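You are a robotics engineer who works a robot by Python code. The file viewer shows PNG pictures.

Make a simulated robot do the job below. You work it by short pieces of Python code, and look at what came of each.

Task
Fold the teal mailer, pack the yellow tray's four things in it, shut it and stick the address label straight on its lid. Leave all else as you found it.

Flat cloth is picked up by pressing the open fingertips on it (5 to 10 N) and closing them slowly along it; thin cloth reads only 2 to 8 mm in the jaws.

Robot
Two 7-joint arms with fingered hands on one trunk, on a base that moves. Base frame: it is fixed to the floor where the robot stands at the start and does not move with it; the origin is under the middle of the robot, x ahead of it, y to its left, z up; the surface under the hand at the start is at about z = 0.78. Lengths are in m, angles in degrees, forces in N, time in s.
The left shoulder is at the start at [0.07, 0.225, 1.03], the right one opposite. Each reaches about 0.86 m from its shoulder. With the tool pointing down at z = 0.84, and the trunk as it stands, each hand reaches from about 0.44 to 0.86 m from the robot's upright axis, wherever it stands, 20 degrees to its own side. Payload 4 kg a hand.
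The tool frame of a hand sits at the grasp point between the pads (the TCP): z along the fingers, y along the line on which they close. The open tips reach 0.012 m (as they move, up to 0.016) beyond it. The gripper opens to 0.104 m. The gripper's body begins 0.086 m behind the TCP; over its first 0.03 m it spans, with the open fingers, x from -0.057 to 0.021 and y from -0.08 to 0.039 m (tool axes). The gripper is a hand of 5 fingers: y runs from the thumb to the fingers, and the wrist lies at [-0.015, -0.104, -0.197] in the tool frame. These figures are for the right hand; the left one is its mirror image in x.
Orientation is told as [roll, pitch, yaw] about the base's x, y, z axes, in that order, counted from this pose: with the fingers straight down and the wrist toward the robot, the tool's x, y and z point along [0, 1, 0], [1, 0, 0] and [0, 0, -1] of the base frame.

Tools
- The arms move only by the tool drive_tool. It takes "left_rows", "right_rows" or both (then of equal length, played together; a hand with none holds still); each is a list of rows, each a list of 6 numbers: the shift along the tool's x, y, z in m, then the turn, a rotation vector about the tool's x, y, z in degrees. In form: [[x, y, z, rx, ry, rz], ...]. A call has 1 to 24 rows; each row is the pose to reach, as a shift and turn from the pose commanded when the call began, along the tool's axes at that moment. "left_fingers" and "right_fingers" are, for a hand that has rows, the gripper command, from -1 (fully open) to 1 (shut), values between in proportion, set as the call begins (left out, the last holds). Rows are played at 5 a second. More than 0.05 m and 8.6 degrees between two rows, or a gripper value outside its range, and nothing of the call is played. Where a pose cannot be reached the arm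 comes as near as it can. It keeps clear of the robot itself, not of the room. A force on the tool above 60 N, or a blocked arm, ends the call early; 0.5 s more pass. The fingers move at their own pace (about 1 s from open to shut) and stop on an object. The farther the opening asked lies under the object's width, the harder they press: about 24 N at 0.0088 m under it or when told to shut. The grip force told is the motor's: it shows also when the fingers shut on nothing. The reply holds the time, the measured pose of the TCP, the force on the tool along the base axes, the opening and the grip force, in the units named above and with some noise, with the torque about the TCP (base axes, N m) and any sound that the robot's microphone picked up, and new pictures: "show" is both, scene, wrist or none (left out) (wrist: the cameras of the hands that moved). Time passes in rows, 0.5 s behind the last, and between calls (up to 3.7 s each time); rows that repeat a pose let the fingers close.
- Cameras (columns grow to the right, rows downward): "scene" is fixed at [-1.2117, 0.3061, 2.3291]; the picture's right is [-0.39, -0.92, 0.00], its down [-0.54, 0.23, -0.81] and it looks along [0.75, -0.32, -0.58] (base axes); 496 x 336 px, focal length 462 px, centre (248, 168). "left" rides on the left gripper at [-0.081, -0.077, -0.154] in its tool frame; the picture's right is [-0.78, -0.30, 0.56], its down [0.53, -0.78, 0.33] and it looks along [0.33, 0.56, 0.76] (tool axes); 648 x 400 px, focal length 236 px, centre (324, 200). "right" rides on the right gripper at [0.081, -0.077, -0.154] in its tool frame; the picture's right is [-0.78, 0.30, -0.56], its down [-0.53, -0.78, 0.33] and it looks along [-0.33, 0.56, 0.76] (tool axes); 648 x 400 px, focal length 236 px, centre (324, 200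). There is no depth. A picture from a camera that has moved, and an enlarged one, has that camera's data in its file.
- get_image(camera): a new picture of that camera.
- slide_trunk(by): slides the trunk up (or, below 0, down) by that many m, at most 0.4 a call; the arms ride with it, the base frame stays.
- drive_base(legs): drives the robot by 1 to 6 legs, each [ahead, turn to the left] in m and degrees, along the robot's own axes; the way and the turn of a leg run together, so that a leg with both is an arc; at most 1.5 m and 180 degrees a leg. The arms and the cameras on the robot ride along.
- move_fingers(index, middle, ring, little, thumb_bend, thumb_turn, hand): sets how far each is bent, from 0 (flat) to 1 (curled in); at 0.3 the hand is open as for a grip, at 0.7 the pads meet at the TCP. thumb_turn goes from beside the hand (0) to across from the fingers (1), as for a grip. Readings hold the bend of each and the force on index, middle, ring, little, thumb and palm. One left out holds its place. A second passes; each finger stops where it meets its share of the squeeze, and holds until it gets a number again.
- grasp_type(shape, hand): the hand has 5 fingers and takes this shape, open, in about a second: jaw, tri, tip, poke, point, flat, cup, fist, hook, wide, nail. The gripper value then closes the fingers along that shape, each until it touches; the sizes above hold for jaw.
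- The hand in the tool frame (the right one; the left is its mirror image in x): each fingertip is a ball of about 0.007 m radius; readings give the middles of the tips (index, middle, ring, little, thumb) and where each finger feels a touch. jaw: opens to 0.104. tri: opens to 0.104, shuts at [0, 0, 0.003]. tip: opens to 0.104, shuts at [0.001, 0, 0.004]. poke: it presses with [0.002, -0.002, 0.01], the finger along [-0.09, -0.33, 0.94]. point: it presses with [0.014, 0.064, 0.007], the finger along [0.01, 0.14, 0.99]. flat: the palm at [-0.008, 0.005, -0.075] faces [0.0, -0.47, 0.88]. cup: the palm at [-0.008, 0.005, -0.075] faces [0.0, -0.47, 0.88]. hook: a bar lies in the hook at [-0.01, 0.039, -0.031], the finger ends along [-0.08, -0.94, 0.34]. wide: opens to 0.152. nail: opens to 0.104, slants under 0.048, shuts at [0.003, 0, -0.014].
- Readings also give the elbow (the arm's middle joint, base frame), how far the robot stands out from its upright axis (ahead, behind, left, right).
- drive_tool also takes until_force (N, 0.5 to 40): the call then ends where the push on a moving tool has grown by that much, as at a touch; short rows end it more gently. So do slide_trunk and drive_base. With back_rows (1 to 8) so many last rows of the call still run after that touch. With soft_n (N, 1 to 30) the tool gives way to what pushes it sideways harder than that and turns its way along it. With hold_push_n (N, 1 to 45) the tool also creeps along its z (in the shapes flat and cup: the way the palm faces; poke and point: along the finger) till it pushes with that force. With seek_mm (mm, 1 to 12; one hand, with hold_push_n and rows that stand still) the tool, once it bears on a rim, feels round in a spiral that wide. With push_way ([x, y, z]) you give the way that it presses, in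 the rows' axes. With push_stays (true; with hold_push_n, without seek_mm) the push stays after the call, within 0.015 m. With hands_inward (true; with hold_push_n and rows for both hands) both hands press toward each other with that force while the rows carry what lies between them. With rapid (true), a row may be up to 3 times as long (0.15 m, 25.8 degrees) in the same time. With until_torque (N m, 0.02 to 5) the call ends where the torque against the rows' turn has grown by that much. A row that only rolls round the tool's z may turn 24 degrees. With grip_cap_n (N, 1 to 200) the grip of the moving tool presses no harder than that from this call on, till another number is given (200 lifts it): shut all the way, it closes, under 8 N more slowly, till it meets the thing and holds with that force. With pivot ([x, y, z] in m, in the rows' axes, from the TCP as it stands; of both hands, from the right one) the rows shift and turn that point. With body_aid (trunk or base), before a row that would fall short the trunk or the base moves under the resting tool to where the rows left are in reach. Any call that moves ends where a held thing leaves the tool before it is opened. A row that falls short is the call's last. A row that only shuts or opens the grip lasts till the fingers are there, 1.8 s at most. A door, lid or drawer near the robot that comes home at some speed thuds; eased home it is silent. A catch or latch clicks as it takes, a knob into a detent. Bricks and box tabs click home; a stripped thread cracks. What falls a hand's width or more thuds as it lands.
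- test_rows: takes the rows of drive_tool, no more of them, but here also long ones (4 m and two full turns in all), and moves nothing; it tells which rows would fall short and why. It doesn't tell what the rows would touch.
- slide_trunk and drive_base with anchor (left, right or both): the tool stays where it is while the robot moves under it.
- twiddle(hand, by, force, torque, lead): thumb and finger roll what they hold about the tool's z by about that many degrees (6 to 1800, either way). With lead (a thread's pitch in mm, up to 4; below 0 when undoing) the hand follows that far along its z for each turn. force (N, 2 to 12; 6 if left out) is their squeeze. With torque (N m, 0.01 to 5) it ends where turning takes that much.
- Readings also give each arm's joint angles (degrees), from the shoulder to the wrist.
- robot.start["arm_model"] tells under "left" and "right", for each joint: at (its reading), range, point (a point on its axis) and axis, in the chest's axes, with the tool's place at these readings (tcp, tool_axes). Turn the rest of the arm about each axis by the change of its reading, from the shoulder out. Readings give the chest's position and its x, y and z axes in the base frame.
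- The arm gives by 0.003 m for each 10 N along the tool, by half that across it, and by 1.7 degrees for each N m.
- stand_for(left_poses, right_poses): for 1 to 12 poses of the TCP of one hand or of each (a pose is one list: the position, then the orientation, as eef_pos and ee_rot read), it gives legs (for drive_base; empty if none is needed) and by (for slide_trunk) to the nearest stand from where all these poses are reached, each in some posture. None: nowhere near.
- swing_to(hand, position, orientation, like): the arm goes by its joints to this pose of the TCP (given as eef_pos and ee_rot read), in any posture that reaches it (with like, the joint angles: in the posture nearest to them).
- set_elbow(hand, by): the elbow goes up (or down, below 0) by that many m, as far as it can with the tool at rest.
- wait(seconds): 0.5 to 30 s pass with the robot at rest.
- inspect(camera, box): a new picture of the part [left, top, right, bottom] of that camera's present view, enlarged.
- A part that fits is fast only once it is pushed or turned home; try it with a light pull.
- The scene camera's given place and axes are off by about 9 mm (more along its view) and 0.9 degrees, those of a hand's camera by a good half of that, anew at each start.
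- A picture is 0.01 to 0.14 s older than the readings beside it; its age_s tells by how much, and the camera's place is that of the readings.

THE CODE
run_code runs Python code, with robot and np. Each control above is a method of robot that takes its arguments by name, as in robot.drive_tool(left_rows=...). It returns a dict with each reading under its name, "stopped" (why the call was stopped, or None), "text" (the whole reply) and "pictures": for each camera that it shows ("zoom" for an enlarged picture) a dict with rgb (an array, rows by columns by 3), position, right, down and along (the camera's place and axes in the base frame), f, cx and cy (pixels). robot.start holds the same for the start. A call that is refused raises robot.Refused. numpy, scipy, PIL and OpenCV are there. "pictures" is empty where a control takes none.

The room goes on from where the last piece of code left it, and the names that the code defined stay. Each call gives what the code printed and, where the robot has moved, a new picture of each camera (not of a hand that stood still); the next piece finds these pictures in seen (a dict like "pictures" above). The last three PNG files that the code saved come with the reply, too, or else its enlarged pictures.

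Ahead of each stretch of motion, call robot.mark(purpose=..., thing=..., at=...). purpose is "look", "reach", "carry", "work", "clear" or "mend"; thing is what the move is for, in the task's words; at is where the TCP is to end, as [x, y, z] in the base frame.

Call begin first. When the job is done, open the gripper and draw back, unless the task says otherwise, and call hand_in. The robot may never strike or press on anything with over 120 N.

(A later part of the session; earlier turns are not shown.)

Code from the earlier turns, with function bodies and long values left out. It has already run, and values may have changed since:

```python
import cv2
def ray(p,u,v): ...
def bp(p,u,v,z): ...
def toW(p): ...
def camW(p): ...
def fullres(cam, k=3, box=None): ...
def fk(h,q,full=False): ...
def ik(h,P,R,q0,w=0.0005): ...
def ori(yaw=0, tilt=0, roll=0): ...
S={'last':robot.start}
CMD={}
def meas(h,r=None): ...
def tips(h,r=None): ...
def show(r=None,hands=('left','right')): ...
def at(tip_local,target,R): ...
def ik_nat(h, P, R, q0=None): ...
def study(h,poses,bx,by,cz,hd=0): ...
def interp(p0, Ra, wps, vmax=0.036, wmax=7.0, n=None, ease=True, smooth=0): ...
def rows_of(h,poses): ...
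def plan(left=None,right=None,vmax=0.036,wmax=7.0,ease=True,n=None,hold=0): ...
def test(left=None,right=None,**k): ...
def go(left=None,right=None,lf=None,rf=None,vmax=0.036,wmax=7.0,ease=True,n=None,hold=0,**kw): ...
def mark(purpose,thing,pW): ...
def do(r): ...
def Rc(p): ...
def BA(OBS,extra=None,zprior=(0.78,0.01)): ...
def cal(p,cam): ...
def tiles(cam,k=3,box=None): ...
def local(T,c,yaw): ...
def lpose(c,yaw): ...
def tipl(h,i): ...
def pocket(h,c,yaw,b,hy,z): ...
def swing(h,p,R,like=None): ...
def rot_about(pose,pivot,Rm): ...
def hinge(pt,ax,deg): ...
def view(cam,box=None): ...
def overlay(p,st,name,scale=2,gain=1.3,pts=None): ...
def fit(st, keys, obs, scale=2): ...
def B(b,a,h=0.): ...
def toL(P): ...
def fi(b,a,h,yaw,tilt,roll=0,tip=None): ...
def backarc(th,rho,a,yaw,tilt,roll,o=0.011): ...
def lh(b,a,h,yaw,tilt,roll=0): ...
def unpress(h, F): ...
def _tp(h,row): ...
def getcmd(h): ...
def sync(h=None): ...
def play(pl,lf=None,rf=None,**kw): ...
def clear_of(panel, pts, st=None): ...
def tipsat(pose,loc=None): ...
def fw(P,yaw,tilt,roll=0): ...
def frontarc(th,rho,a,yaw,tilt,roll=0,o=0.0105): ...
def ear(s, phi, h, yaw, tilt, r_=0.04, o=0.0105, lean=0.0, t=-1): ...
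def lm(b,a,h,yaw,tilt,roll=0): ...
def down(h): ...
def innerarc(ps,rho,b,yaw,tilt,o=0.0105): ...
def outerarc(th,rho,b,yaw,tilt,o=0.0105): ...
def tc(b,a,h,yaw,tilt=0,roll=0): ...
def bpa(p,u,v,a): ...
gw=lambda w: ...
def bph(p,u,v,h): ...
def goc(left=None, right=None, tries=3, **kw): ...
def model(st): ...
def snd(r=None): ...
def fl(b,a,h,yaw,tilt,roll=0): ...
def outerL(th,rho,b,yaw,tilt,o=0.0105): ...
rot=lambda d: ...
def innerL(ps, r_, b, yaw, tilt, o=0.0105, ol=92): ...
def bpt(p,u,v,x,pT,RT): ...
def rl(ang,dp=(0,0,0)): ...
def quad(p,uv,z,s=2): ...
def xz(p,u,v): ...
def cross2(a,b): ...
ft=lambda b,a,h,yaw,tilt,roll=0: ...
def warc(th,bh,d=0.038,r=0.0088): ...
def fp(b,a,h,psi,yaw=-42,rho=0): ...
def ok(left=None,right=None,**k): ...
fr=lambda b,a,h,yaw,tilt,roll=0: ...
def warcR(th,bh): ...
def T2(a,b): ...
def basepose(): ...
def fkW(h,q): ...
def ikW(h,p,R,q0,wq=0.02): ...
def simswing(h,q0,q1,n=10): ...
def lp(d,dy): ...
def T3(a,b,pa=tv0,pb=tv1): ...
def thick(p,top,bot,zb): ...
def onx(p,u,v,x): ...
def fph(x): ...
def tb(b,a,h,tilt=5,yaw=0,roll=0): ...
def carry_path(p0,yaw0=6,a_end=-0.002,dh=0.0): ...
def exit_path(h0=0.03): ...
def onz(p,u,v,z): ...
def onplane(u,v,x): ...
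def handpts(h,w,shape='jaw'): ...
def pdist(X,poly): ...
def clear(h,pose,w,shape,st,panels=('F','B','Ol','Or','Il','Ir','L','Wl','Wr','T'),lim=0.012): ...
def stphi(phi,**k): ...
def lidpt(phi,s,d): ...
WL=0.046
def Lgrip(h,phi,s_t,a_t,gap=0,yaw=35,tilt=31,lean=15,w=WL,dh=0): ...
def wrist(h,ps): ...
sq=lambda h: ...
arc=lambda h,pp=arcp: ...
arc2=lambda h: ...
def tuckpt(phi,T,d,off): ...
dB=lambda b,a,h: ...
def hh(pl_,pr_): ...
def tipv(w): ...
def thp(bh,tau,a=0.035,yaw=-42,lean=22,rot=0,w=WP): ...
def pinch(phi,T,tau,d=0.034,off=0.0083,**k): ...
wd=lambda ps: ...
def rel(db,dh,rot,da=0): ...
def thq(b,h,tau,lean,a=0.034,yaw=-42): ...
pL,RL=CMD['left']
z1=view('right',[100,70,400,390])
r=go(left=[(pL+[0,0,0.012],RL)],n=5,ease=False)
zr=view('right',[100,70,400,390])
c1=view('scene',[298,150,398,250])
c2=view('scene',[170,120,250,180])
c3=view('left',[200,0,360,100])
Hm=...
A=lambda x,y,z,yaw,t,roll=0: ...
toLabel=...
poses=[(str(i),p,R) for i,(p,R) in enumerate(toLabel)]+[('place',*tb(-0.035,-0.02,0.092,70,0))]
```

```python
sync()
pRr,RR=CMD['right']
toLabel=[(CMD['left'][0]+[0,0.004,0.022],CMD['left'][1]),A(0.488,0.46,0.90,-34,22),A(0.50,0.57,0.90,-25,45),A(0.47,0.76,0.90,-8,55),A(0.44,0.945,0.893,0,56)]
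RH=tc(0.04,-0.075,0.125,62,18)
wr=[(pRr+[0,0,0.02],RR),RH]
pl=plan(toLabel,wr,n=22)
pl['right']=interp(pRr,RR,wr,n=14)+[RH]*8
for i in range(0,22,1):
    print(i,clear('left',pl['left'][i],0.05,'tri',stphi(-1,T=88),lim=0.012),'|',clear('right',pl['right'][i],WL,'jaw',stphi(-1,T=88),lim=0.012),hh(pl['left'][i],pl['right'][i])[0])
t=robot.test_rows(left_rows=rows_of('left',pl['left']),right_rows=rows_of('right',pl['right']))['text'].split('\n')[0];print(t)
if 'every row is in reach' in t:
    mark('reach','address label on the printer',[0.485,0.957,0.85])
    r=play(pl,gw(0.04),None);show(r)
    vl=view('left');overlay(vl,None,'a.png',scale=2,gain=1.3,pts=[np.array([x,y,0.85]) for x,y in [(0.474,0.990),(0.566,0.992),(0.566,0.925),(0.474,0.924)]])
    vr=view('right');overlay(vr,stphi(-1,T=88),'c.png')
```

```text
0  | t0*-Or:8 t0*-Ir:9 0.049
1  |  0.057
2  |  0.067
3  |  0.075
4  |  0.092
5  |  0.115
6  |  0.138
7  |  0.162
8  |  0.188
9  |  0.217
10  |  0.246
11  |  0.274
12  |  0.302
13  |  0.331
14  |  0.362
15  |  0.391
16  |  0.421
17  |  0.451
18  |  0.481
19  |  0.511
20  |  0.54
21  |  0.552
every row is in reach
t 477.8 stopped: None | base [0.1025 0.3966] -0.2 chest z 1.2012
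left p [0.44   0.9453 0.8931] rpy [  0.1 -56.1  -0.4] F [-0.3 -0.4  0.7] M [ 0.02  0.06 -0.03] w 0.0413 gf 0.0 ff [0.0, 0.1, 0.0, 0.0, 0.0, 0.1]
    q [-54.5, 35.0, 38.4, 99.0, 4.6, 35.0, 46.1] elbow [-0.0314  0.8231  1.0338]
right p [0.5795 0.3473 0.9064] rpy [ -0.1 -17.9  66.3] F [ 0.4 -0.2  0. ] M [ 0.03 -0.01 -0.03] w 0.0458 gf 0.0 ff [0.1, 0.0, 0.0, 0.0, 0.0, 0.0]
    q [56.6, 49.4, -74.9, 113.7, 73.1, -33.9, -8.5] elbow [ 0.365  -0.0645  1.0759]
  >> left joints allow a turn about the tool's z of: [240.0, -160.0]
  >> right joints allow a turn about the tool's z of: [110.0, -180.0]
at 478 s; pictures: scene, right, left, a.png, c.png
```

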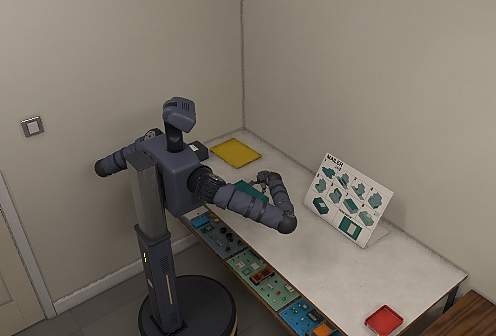

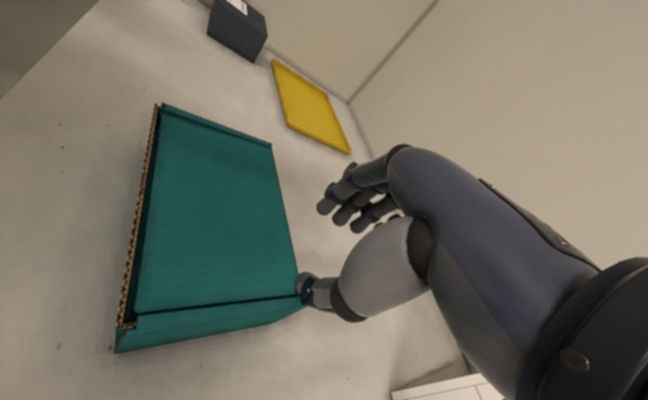

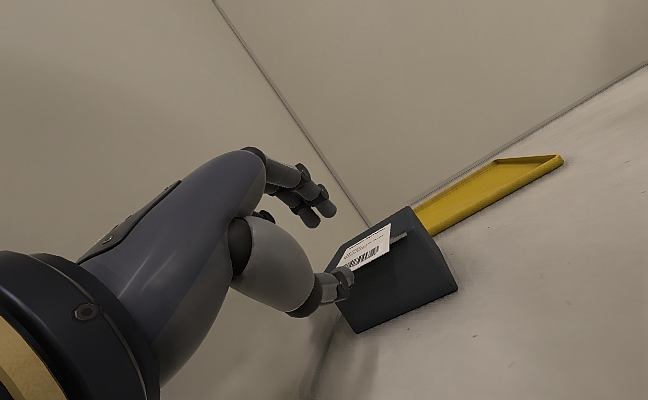

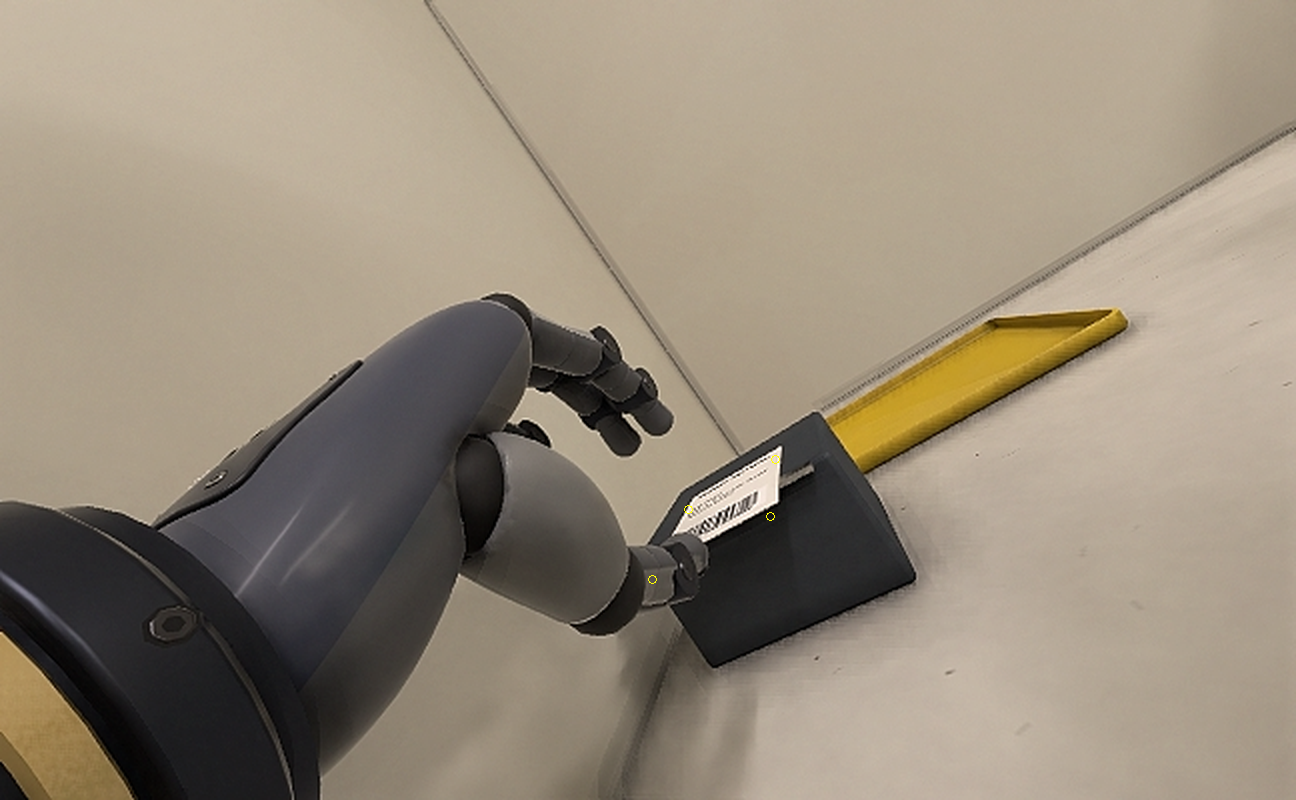

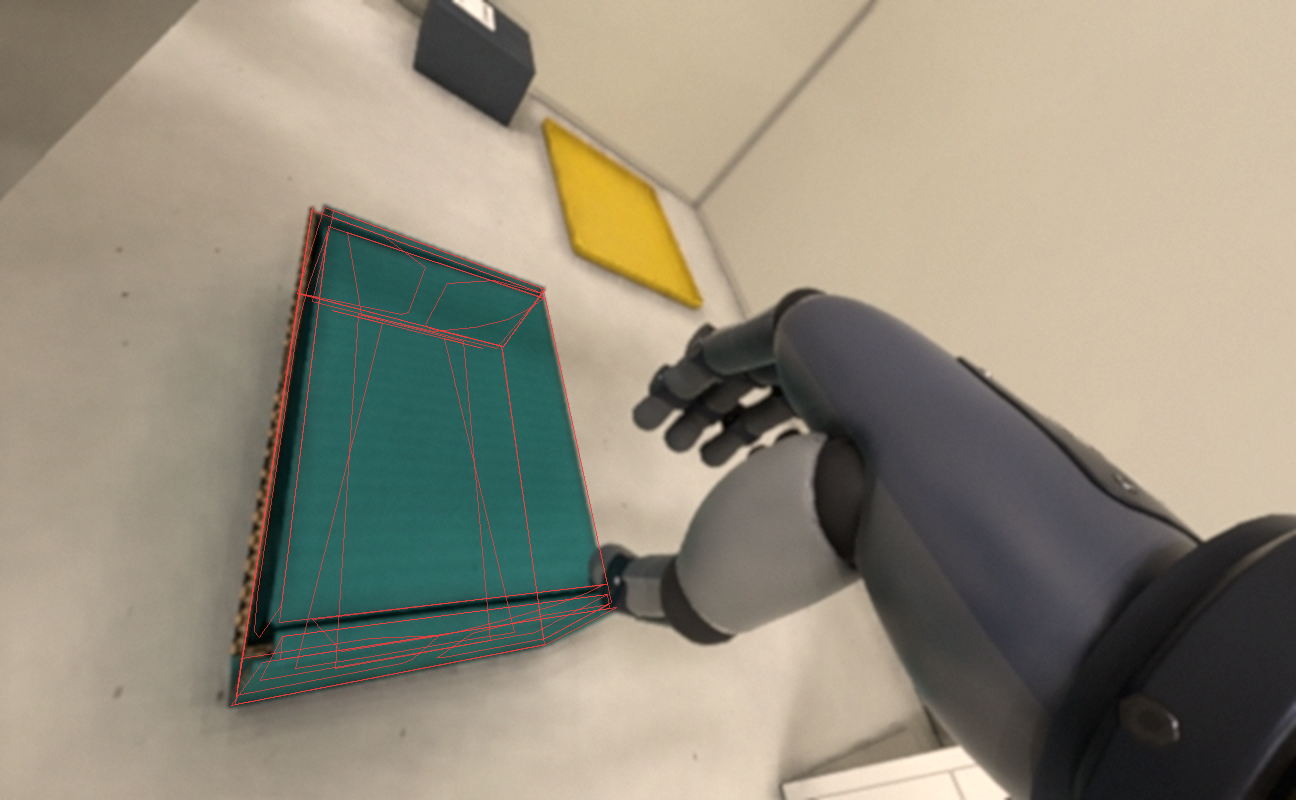

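```python
z1=view('left',[310,190,470,340]);overlay(z1,None,'a.png',scale=2,gain=1.5)
z2=view('right',[190,0,290,65]);overlay(z2,None,'b.png',scale=2,gain=1.3)
z3=view('scene',[175,130,225,170]);overlay(z3,None,'c.png',scale=2,gain=1.2)
print(z1['position'])
```

```text
[0.2734 0.8706 0.9145]
at 478 s; pictures: a.png, b.png, c.png
```

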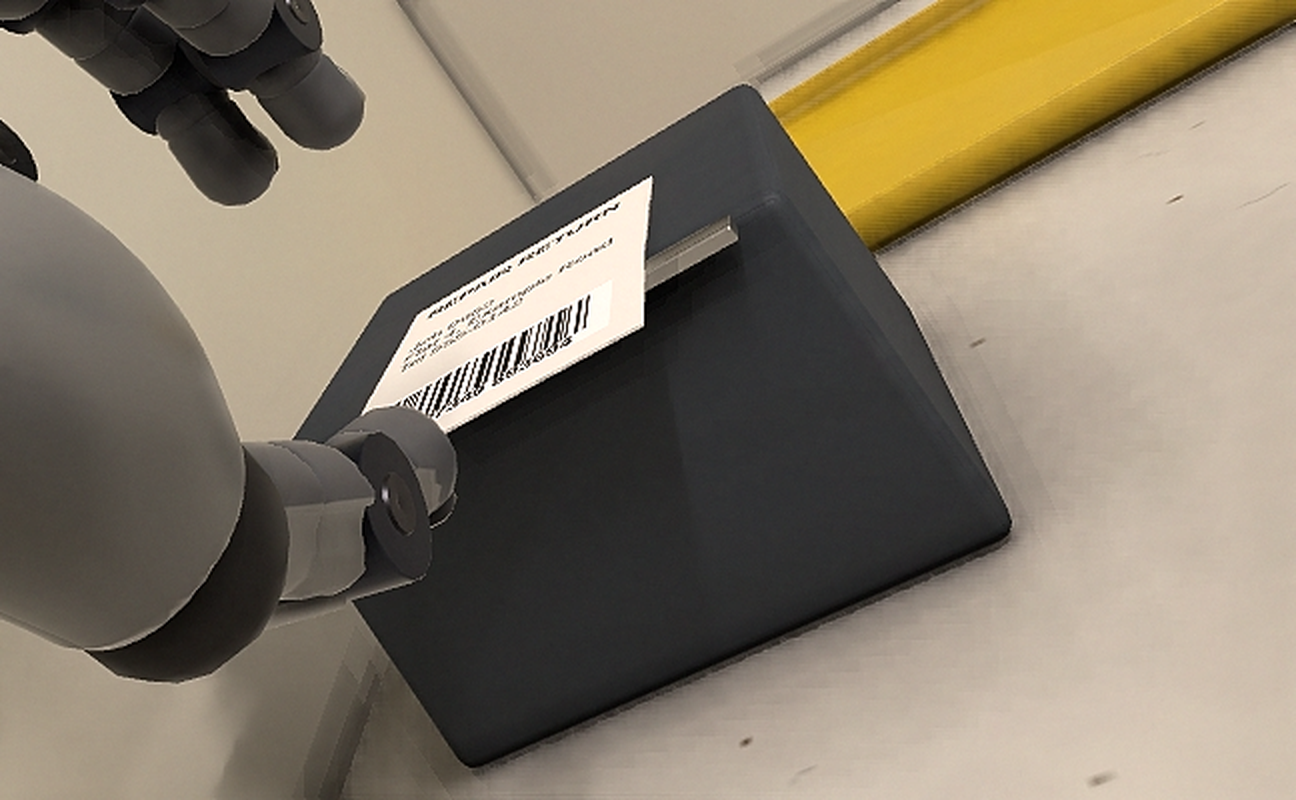

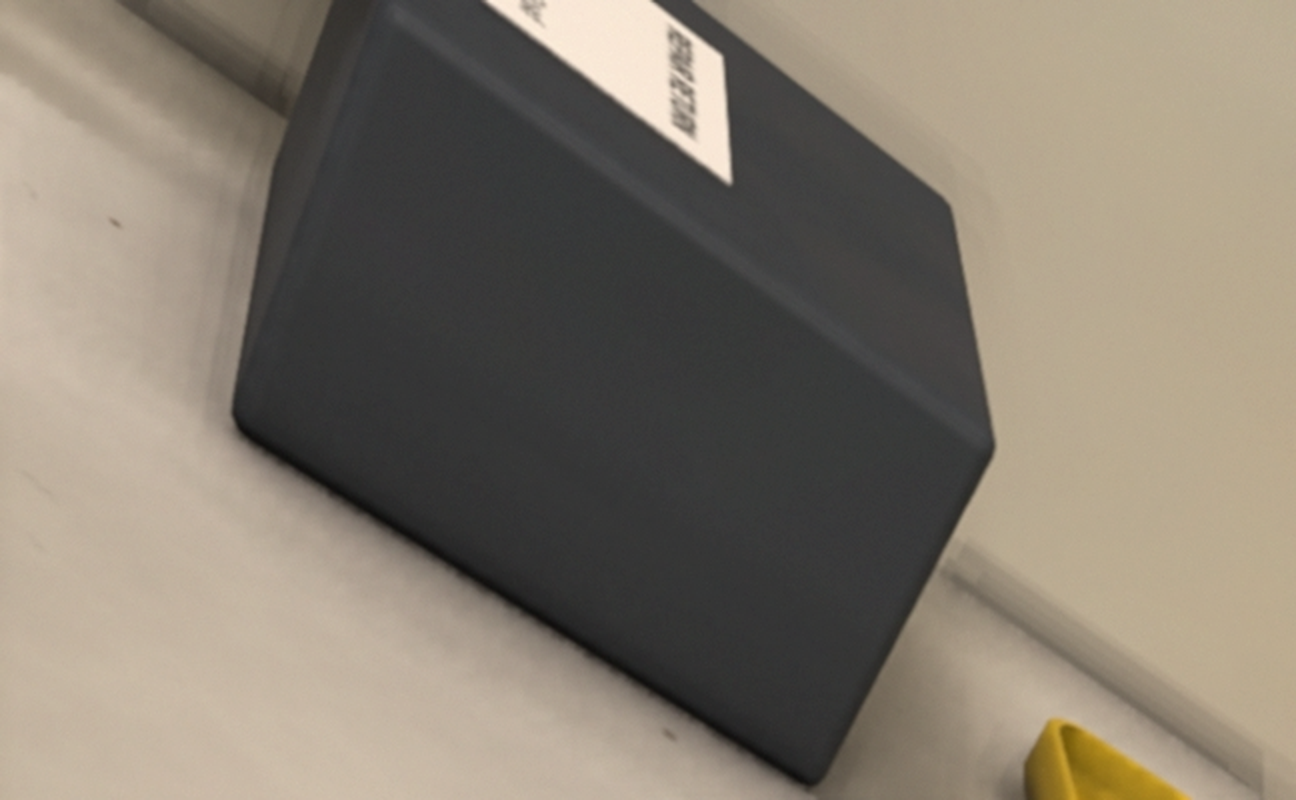

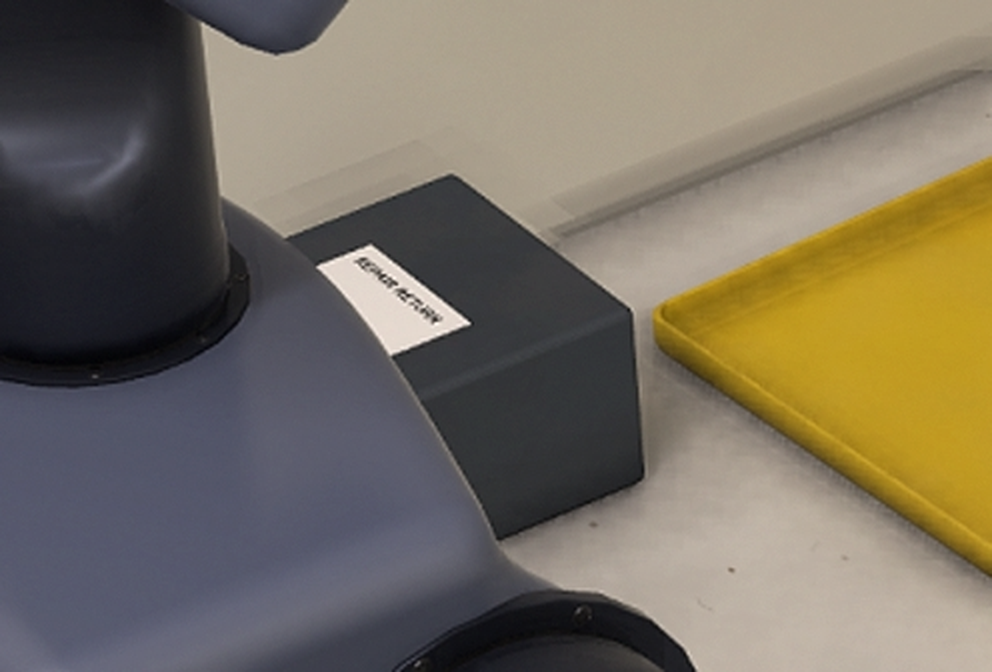

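```python
def tri2(*obs):
    Aa=np.zeros((3,3));b=np.zeros(3);L=[]
    for p,u,v in obs:
        o,d=ray(p,u/2,v/2);d=d/np.linalg.norm(d);M=np.eye(3)-np.outer(d,d);wgt=1/np.linalg.norm(o-[0.55,0.95,0.85])**2;Aa+=wgt*M;b+=wgt*M@o;L.append((M,o))
    X=np.linalg.solve(Aa,b);return X,[round(float(np.linalg.norm(M@(X-o))),4) for M,o in L]
print('far right',tri2((z1,653,176),(z2,732,185)),tri2((z1,653,176),(z3,471,323)))
print('far left',tri2((z1,423,307),(z2,723,53)),tri2((z1,423,307),(z3,370,244)))
print('printer bottom FR',bp(z1,1012/2,536/2,0.78),bp(z2,234/2,424/2,0.78),'FL',bp(z1,470/2,770/2,0.78))
for z in (0.85,0.852,0.854,0.856):
    print(z,[bp(z1,u/2,v/2,z)[:2] for u,v in [(653,176),(423,307),(643,324),(456,430),(729,217),(738,236)]])
```

```text
far right (array([0.5603, 0.9162, 0.856 ]), [0.0001, 0.0007]) (array([0.5603, 0.9163, 0.8561]), [0.0, 0.0004])
far left (array([0.5598, 0.9798, 0.857 ]), [0.0001, 0.0006]) (array([0.5588, 0.9795, 0.8574]), [0.0, 0.0015])
printer bottom FR [0.5071 0.8918 0.78  ] [0.5036 0.8946 0.78  ] FL [0.5075 1.0094 0.78  ]
0.85 [array([0.5903, 0.921 ]), array([0.5954, 0.9934]), array([0.4873, 0.9205]), array([0.4853, 0.9595]), array([0.5207, 0.9025]), array([0.5063, 0.9012])]
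0.852 [array([0.5804, 0.9195]), array([0.5855, 0.9896]), array([0.4807, 0.919 ]), array([0.4787, 0.9568]), array([0.5131, 0.9015]), array([0.499 , 0.9003])]
0.854 [array([0.5706, 0.9179]), array([0.5755, 0.9858]), array([0.474 , 0.9174]), array([0.4722, 0.954 ]), array([0.5054, 0.9005]), array([0.4918, 0.8993])]
0.856 [array([0.5608, 0.9163]), array([0.5655, 0.982 ]), array([0.4674, 0.9159]), array([0.4656, 0.9513]), array([0.4977, 0.8995]), array([0.4846, 0.8984])]
at 478 s; pictures: none, as the robot has not moved
```

```python
w=[A(0.441,0.948,0.866,0,72),A(0.452,0.948,0.8575,0,79),A(0.4735,0.948,0.857,0,79)]
if ok(left=w,n=9):
    mark('reach','address label on the printer',w[-1][0])
    r=go(left=w,n=9,lf=gw(0.026));show(r,('left',))
    print(tips('left'))
    LC=[np.array([x,y,0.856]) for x,y in [(0.467,0.916),(0.560,0.916),(0.560,0.980),(0.467,0.980)]]
    z4=view('left',[280,170,440,320]);overlay(z4,None,'a.png',scale=2,gain=1.5,pts=LC+list(tips('left')[[0,1,4]]))
```

```text
every row is in reach
t 480.1 stopped: None | base [0.1025 0.3966] -0.2 chest z 1.2012
left p [0.4738 0.948  0.8566] rpy [  0.4 -78.8  -0.5] F [-0.2  0.4 -0.1] M [-0.01 -0.02 -0.01] w 0.0248 gf 0.0 ff [0.0, 0.0, 0.1, 0.1, 0.0, 0.0]
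    q [-28.7, 28.8, 28.7, 72.2, 4.2, 63.5, 37.6] elbow [0.0518 0.7882 0.9429]
  >> left joints allow a turn about the tool's z of: [220.0, -240.0]
[[0.4815 0.9391 0.8754]
 [0.4818 0.9575 0.8756]
 [0.4187 0.9731 0.861 ]
 [0.4111 0.9844 0.861 ]
 [0.4725 0.9479 0.8362]]
at 480 s; pictures: scene, left, a.png
```

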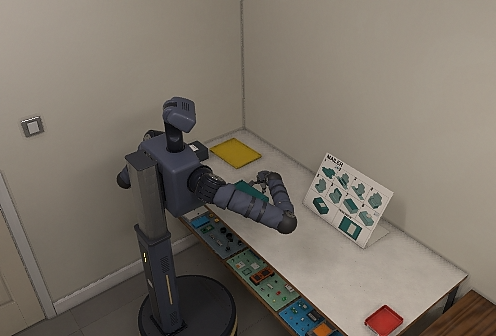

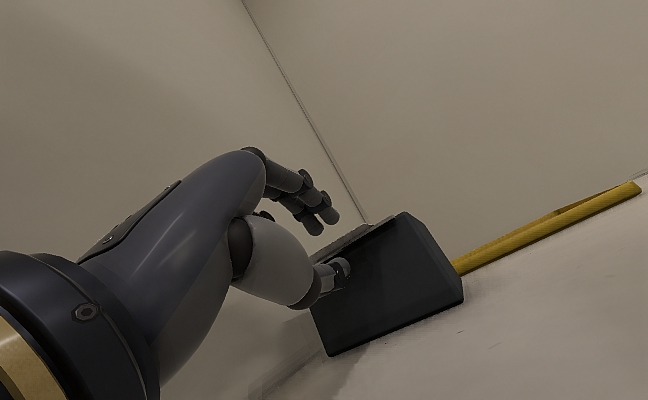

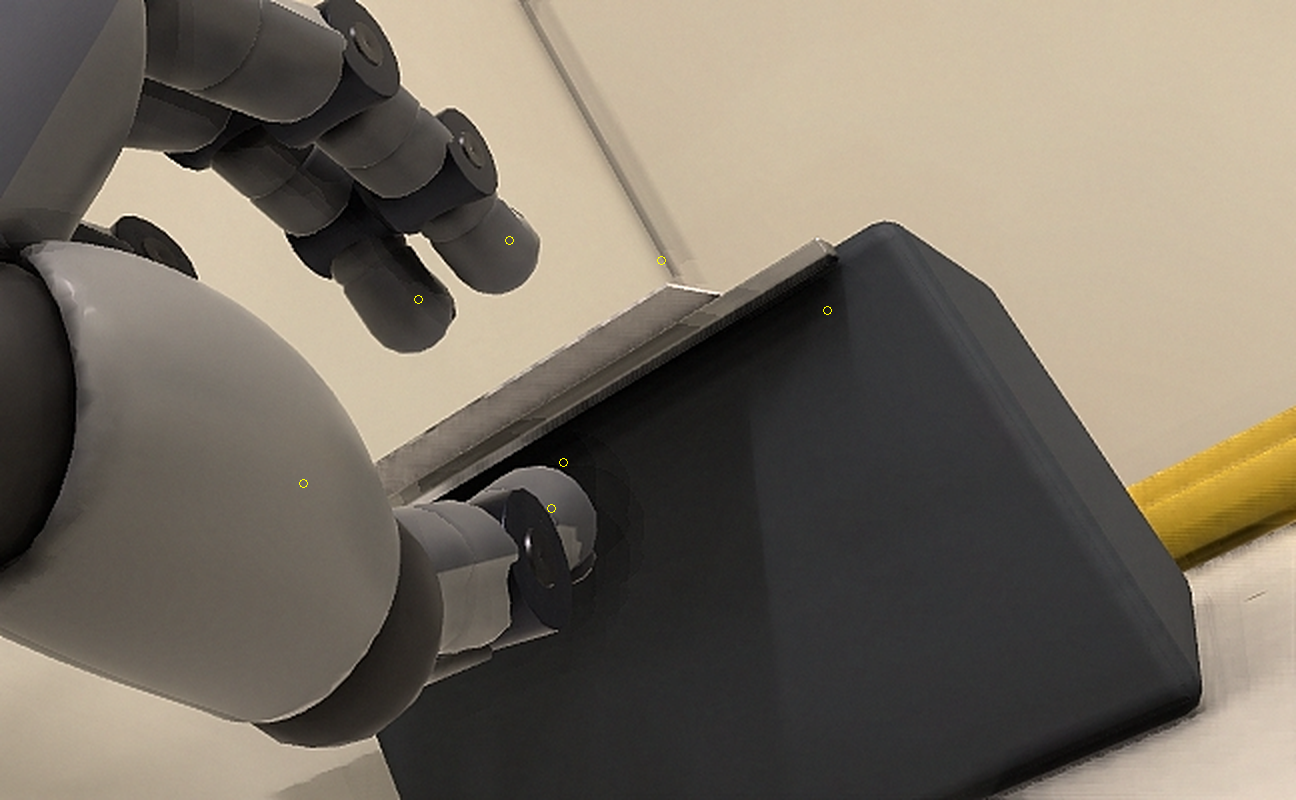

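```python
print('near right',tri2((z1,643,324),(z4,668,284)))
print('bar FR top',tri2((z1,738,228),(z4,820,239)),tri2((z1,738,238),(z4,826,253)))
print('printer FR bottom',tri2((z1,1012,536),(z4,1200,705)))
print(z4['position'])
```

```text
near right (array([0.4727, 0.9178, 0.8543]), [0.0007, 0.0005])
bar FR top (array([0.4955, 0.9002, 0.8541]), [0.0012, 0.0009]) (array([0.497 , 0.901 , 0.8522]), [0.0008, 0.0006])
printer FR bottom (array([0.5067, 0.8923, 0.7802]), [0.0005, 0.0003])
[0.3107 0.8756 0.8123]
at 480 s; pictures: none, as the robot has not moved
```

```python
G=A(0.4785,0.949,0.8556,0,79)
r=go(left=[G],n=2,hold=7,ease=False,lf=1.0,grip_cap_n=6);show(r,('left',))
print(tips('left'));print(np.array(r['left_fingertips']))
z4=view('left',[280,170,440,320]);overlay(z4,None,'a.png',scale=2,gain=1.5,pts=list(tips('left')[[0,1,4]]))
z2=view('right',[190,0,290,65]);overlay(z2,None,'b.png',scale=2,gain=1.3)
```

```text
t 482.4 stopped: None | base [0.1025 0.3966] -0.2 chest z 1.2012
left p [0.4787 0.9492 0.856 ] rpy [  0.4 -79.   -0.6] F [0.5 0.4 2.9] M [-0.01 -0.05 -0.01] w 0.0 gf 5.6 ff [3.6, 3.9, 0.0, 0.0, 3.9, 0.2]
    q [-27.7, 29.0, 28.2, 71.5, 4.1, 63.4, 37.5] elbow [0.0577 0.788  0.94  ]
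  >> left_mean force: [0.06, 0.14, 1.97]
  >> left_touch: [[-0.0105, -0.0001, 0.0061], [0.0089, -0.0001, 0.006], -, -, [-0.0001, -0.0015, 0.0013]]
  >> right_mean force: [-0.04, -0.04, 0.04]
  >> left joints allow a turn about the tool's z of: [220.0, -240.0]
[[0.4835 0.9403 0.8604]
 [0.4842 0.9581 0.8607]
 [0.4154 0.9737 0.8606]
 [0.4101 0.9864 0.8599]
 [0.4803 0.9489 0.8471]]
[[-0.0089  0.0053  0.0039]
 [ 0.009   0.0057  0.0045]
 [ 0.0243 -0.0076 -0.0631]
 [ 0.037  -0.0093 -0.0682]
 [-0.0003 -0.0084  0.0033]]
at 482 s; pictures: scene, left, a.png, b.png
```

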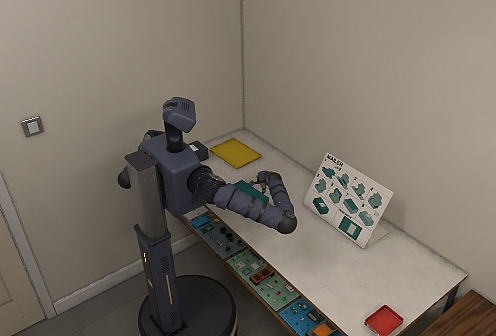

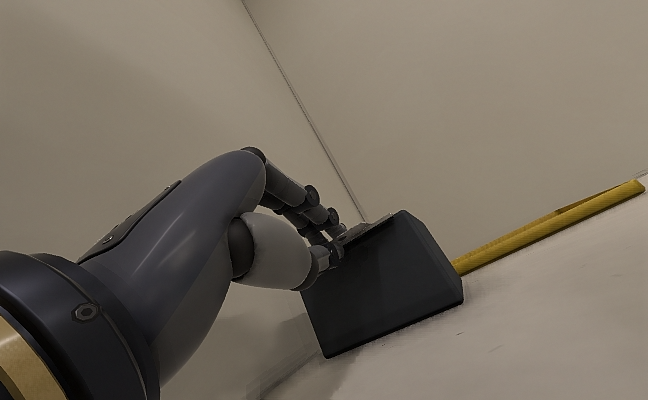

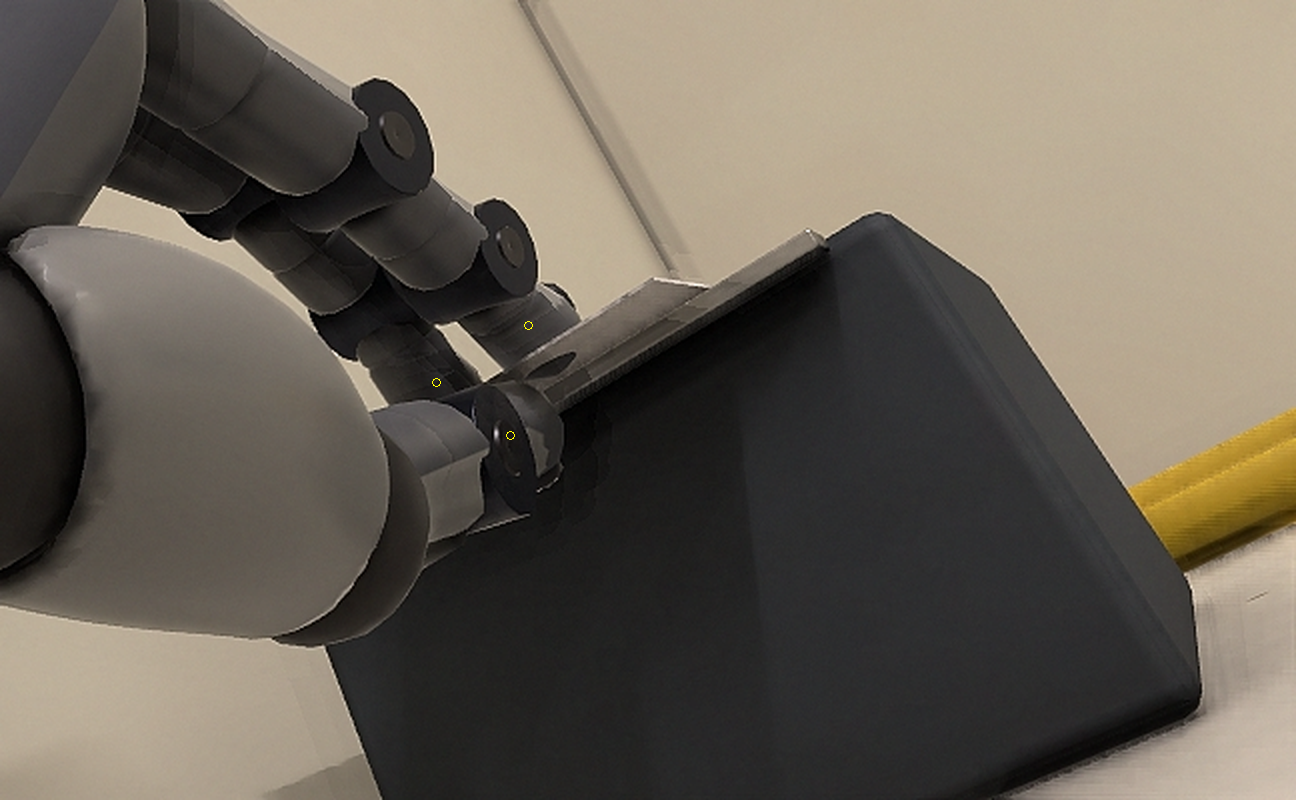

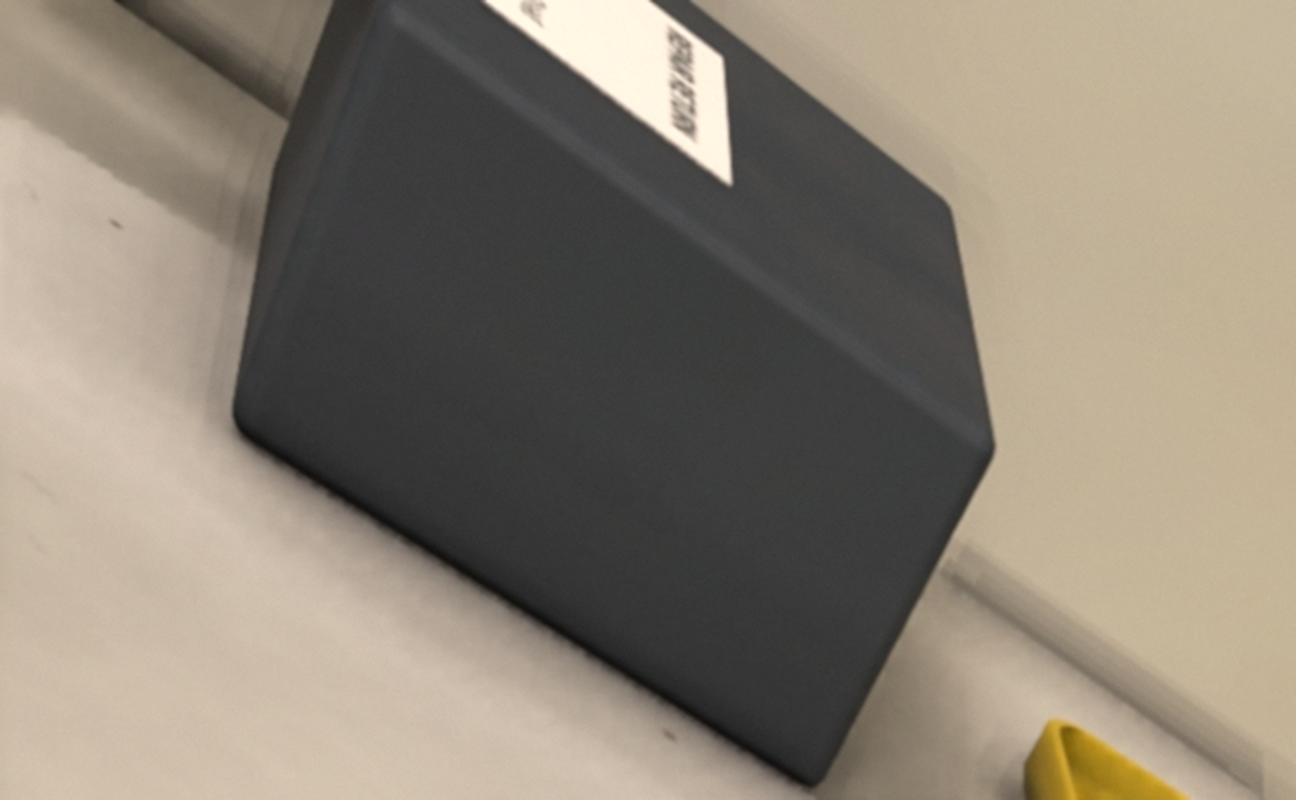

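```python
w=[A(0.477,0.949,0.858,0,79),A(0.468,0.949,0.863,0,80),A(0.452,0.949,0.880,0,81)]
mark('carry','address label onto the mailer lid',B(-0.035,-0.02,0.09))
r=go(left=w,n=8,grip_cap_n=9,until_force=8);show(r,('left',))
print(np.array(r['left_fingertips']))
z4=view('left',[280,150,460,330]);overlay(z4,None,'a.png',scale=2,gain=1.5,pts=list(tips('left')[[0,1,4]]))
z2=view('right',[170,0,290,65]);overlay(z2,None,'b.png',scale=2,gain=1.3)
```

```text
t 483.6 stopped: stopped in row 3 (left hand): the force on the tool changed by as much as was asked; the commanded pose now lies on the row's line, as far along as the tool got | base [0.1024 0.3966] -0.2 chest z 1.2012
left p [0.4767 0.9503 0.8586] rpy [ -0.8 -79.6   0.7] F [-0.2 -0.4  1.8] M [ 0.01 -0.02 -0.02] w 0.0 gf 9.3 ff [4.1, 5.3, 0.1, 0.1, 7.8, 0.1]
    q [-27.9, 28.9, 28.5, 71.8, 4.4, 63.7, 37.7] elbow [0.0545 0.7871 0.9432]
  >> left_touch: [[-0.0089, -0.0005, 0.0034], [0.0086, -0.0013, 0.0044], -, -, [0.0, -0.0012, 0.0013]]
  >> left joints allow a turn about the tool's z of: [220.0, -240.0]
  >> stopped in row 3 (left hand): the force on the tool changed by as much as was asked; the commanded pose now lies on the row's line, as far along as the tool got
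[[-0.01    0.0036  0.0039]
 [ 0.0088  0.0046  0.0032]
 [ 0.0253 -0.0043 -0.0667]
 [ 0.0373 -0.0059 -0.0711]
 [ 0.0004 -0.0064  0.0025]]
at 484 s; pictures: scene, a.png, b.png
```

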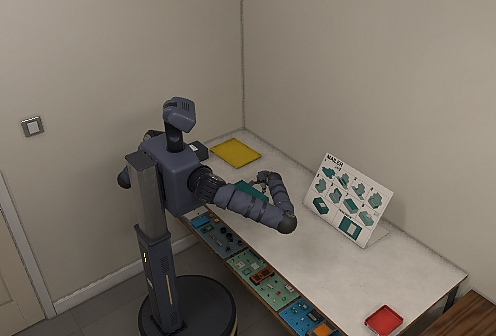

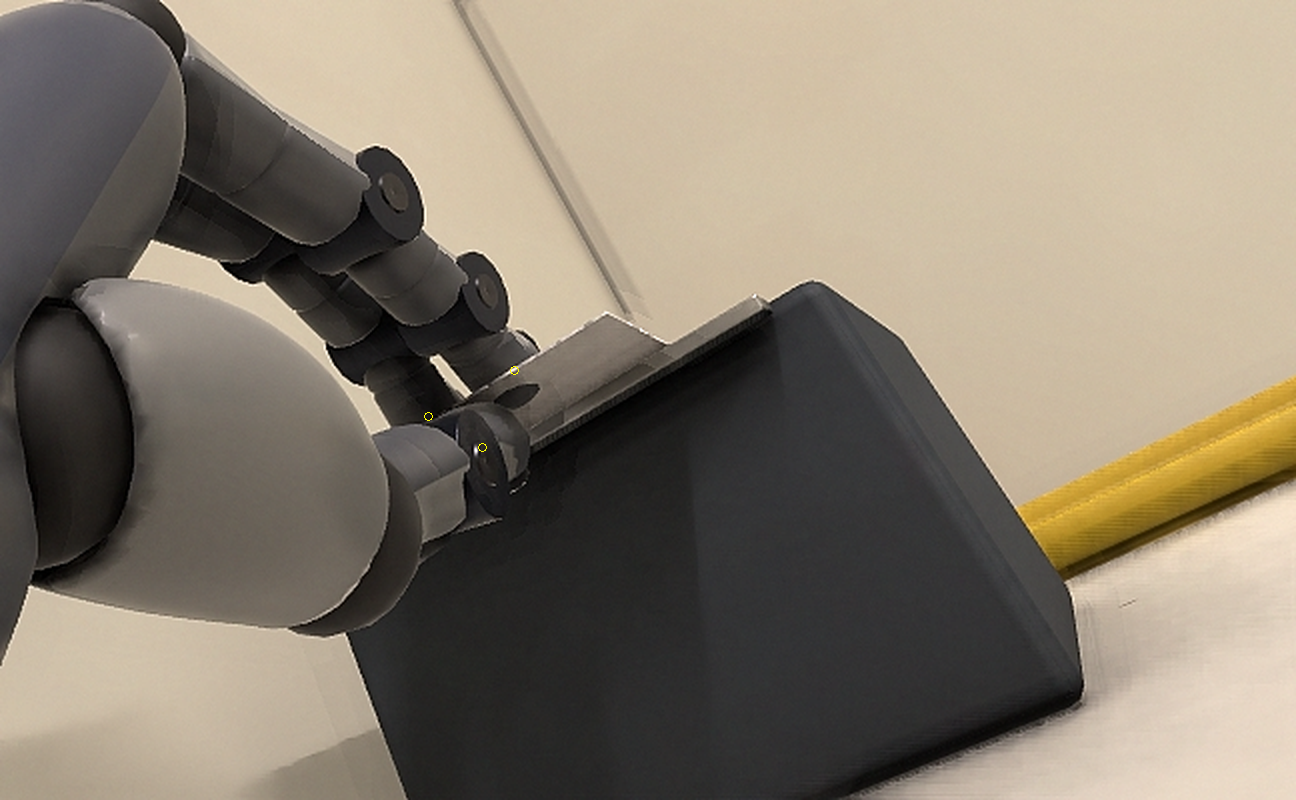

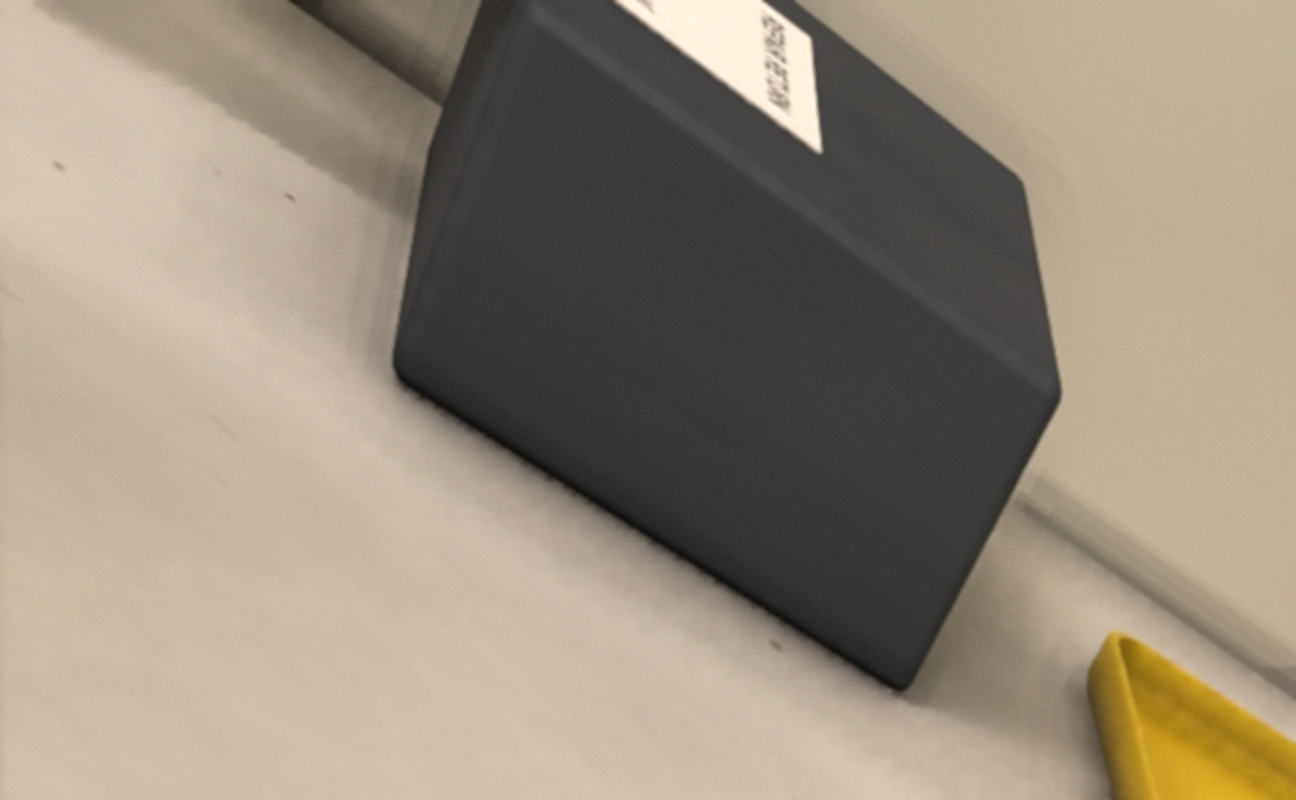

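```python
def onY(p,u,v,Y):
    o,d=ray(p,u/2,v/2);return o+d*(Y-o[1])/d[1]
print(onY(z4,607,313,0.9178),onY(z4,667,344,0.9178))
print(tips('left'))
z5=view('left',[335,200,395,250]);overlay(z5,None,'a.png',scale=2,gain=1.5)
z3=view('scene',[180,135,210,160]);overlay(z3,None,'c.png',scale=2,gain=1.2)
z6=view('right',[215,0,260,30]);overlay(z6,None,'b.png',scale=2,gain=1.2)
print(S['last']['text'])
```

```text
[0.471  0.9178 0.8586] [0.4967 0.9178 0.8553]
[[0.4812 0.9403 0.8615]
 [0.4807 0.9591 0.8625]
 [0.4104 0.9757 0.8663]
 [0.4058 0.9877 0.8655]
 [0.478  0.9507 0.8519]]
time: 483.6
left_eef_pos: [1.0394, -0.2236, 0.8586]
left_ee_rot: [-0.8, -79.6, -74.8]
left_contact_force: [-0.4, 0.1, 1.8]
left_moment: [-0.02, -0.02, -0.02]
left_grip_width: 0.0
left_finger_force: 9.3
left_shape: tri
left_bend: [0.71, 0.71, 1.0, 1.0, 0.69, 1.0]
left_finger forces: [4.1, 5.3, 0.1, 0.1, 7.8, 0.1]
left_fingertips: [[-0.01, 0.0036, 0.0039], [0.0088, 0.0046, 0.0032], [0.0253, -0.0043, -0.0667], [0.0373, -0.0059, -0.0711], [0.0004, -0.0064, 0.0025]]
left_touch: [[-0.0089, -0.0005, 0.0034], [0.0086, -0.0013, 0.0044], -, -, [0.0, -0.0012, 0.0013]]
left_joint angles: [-27.9, 28.9, 28.5, 71.8, 4.4, 63.7, 37.7]
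left_elbow: [0.7757, 0.1443, 0.9432]
right_eef_pos: [0.4817, -0.4742, 0.9063]
right_ee_rot: [-0.1, -17.9, -9.2]
right_contact_force: [0.2, 0.3, -0.1]
right_moment: [-0.01, -0.03, -0.03]
right_grip_width: 0.0458
right_finger_force: 0.0
right_shape: jaw
right_bend: [0.52, 0.52, 0.52, 0.53, 0.52, 1.0]
right_finger forces: [0.1, 0.1, 0.0, 0.0, 0.1, 0.1]
right_fingertips: [[0.0053, 0.0301, 0.0045], [-0.0113, 0.03, 0.0041], [-0.0274, 0.0311, -0.0002], [-0.0431, 0.0317, -0.0112], [0.0002, -0.0309, 0.0022]]
right_joint angles: [56.6, 49.4, -74.9, 113.7, 73.1, -33.9, -8.5]
right_elbow: [0.0289, -0.3695, 1.0759]
left joints allow a turn about the tool's z of: [220.0, -240.0]
trunk travel left (down, up): [-0.696, 0.244]
robot x, y, heading: [0.4096, 0.0002, -75.7]
stands out: [0.541, 0.27, 0.622, 0.534]
chest position: [0.4082, 0.0, 1.2012]
chest axes: [[0.2478, -0.9688, -0.0003], [0.9688, 0.2478, 0.0001], [0.0, -0.0003, 1.0]]
stopped in row 3 (left hand): the force on the tool changed by as much as was asked; the commanded pose now lies on the row's line, as far along as the tool got
at 484 s; pictures: a.png, c.png, b.png
```

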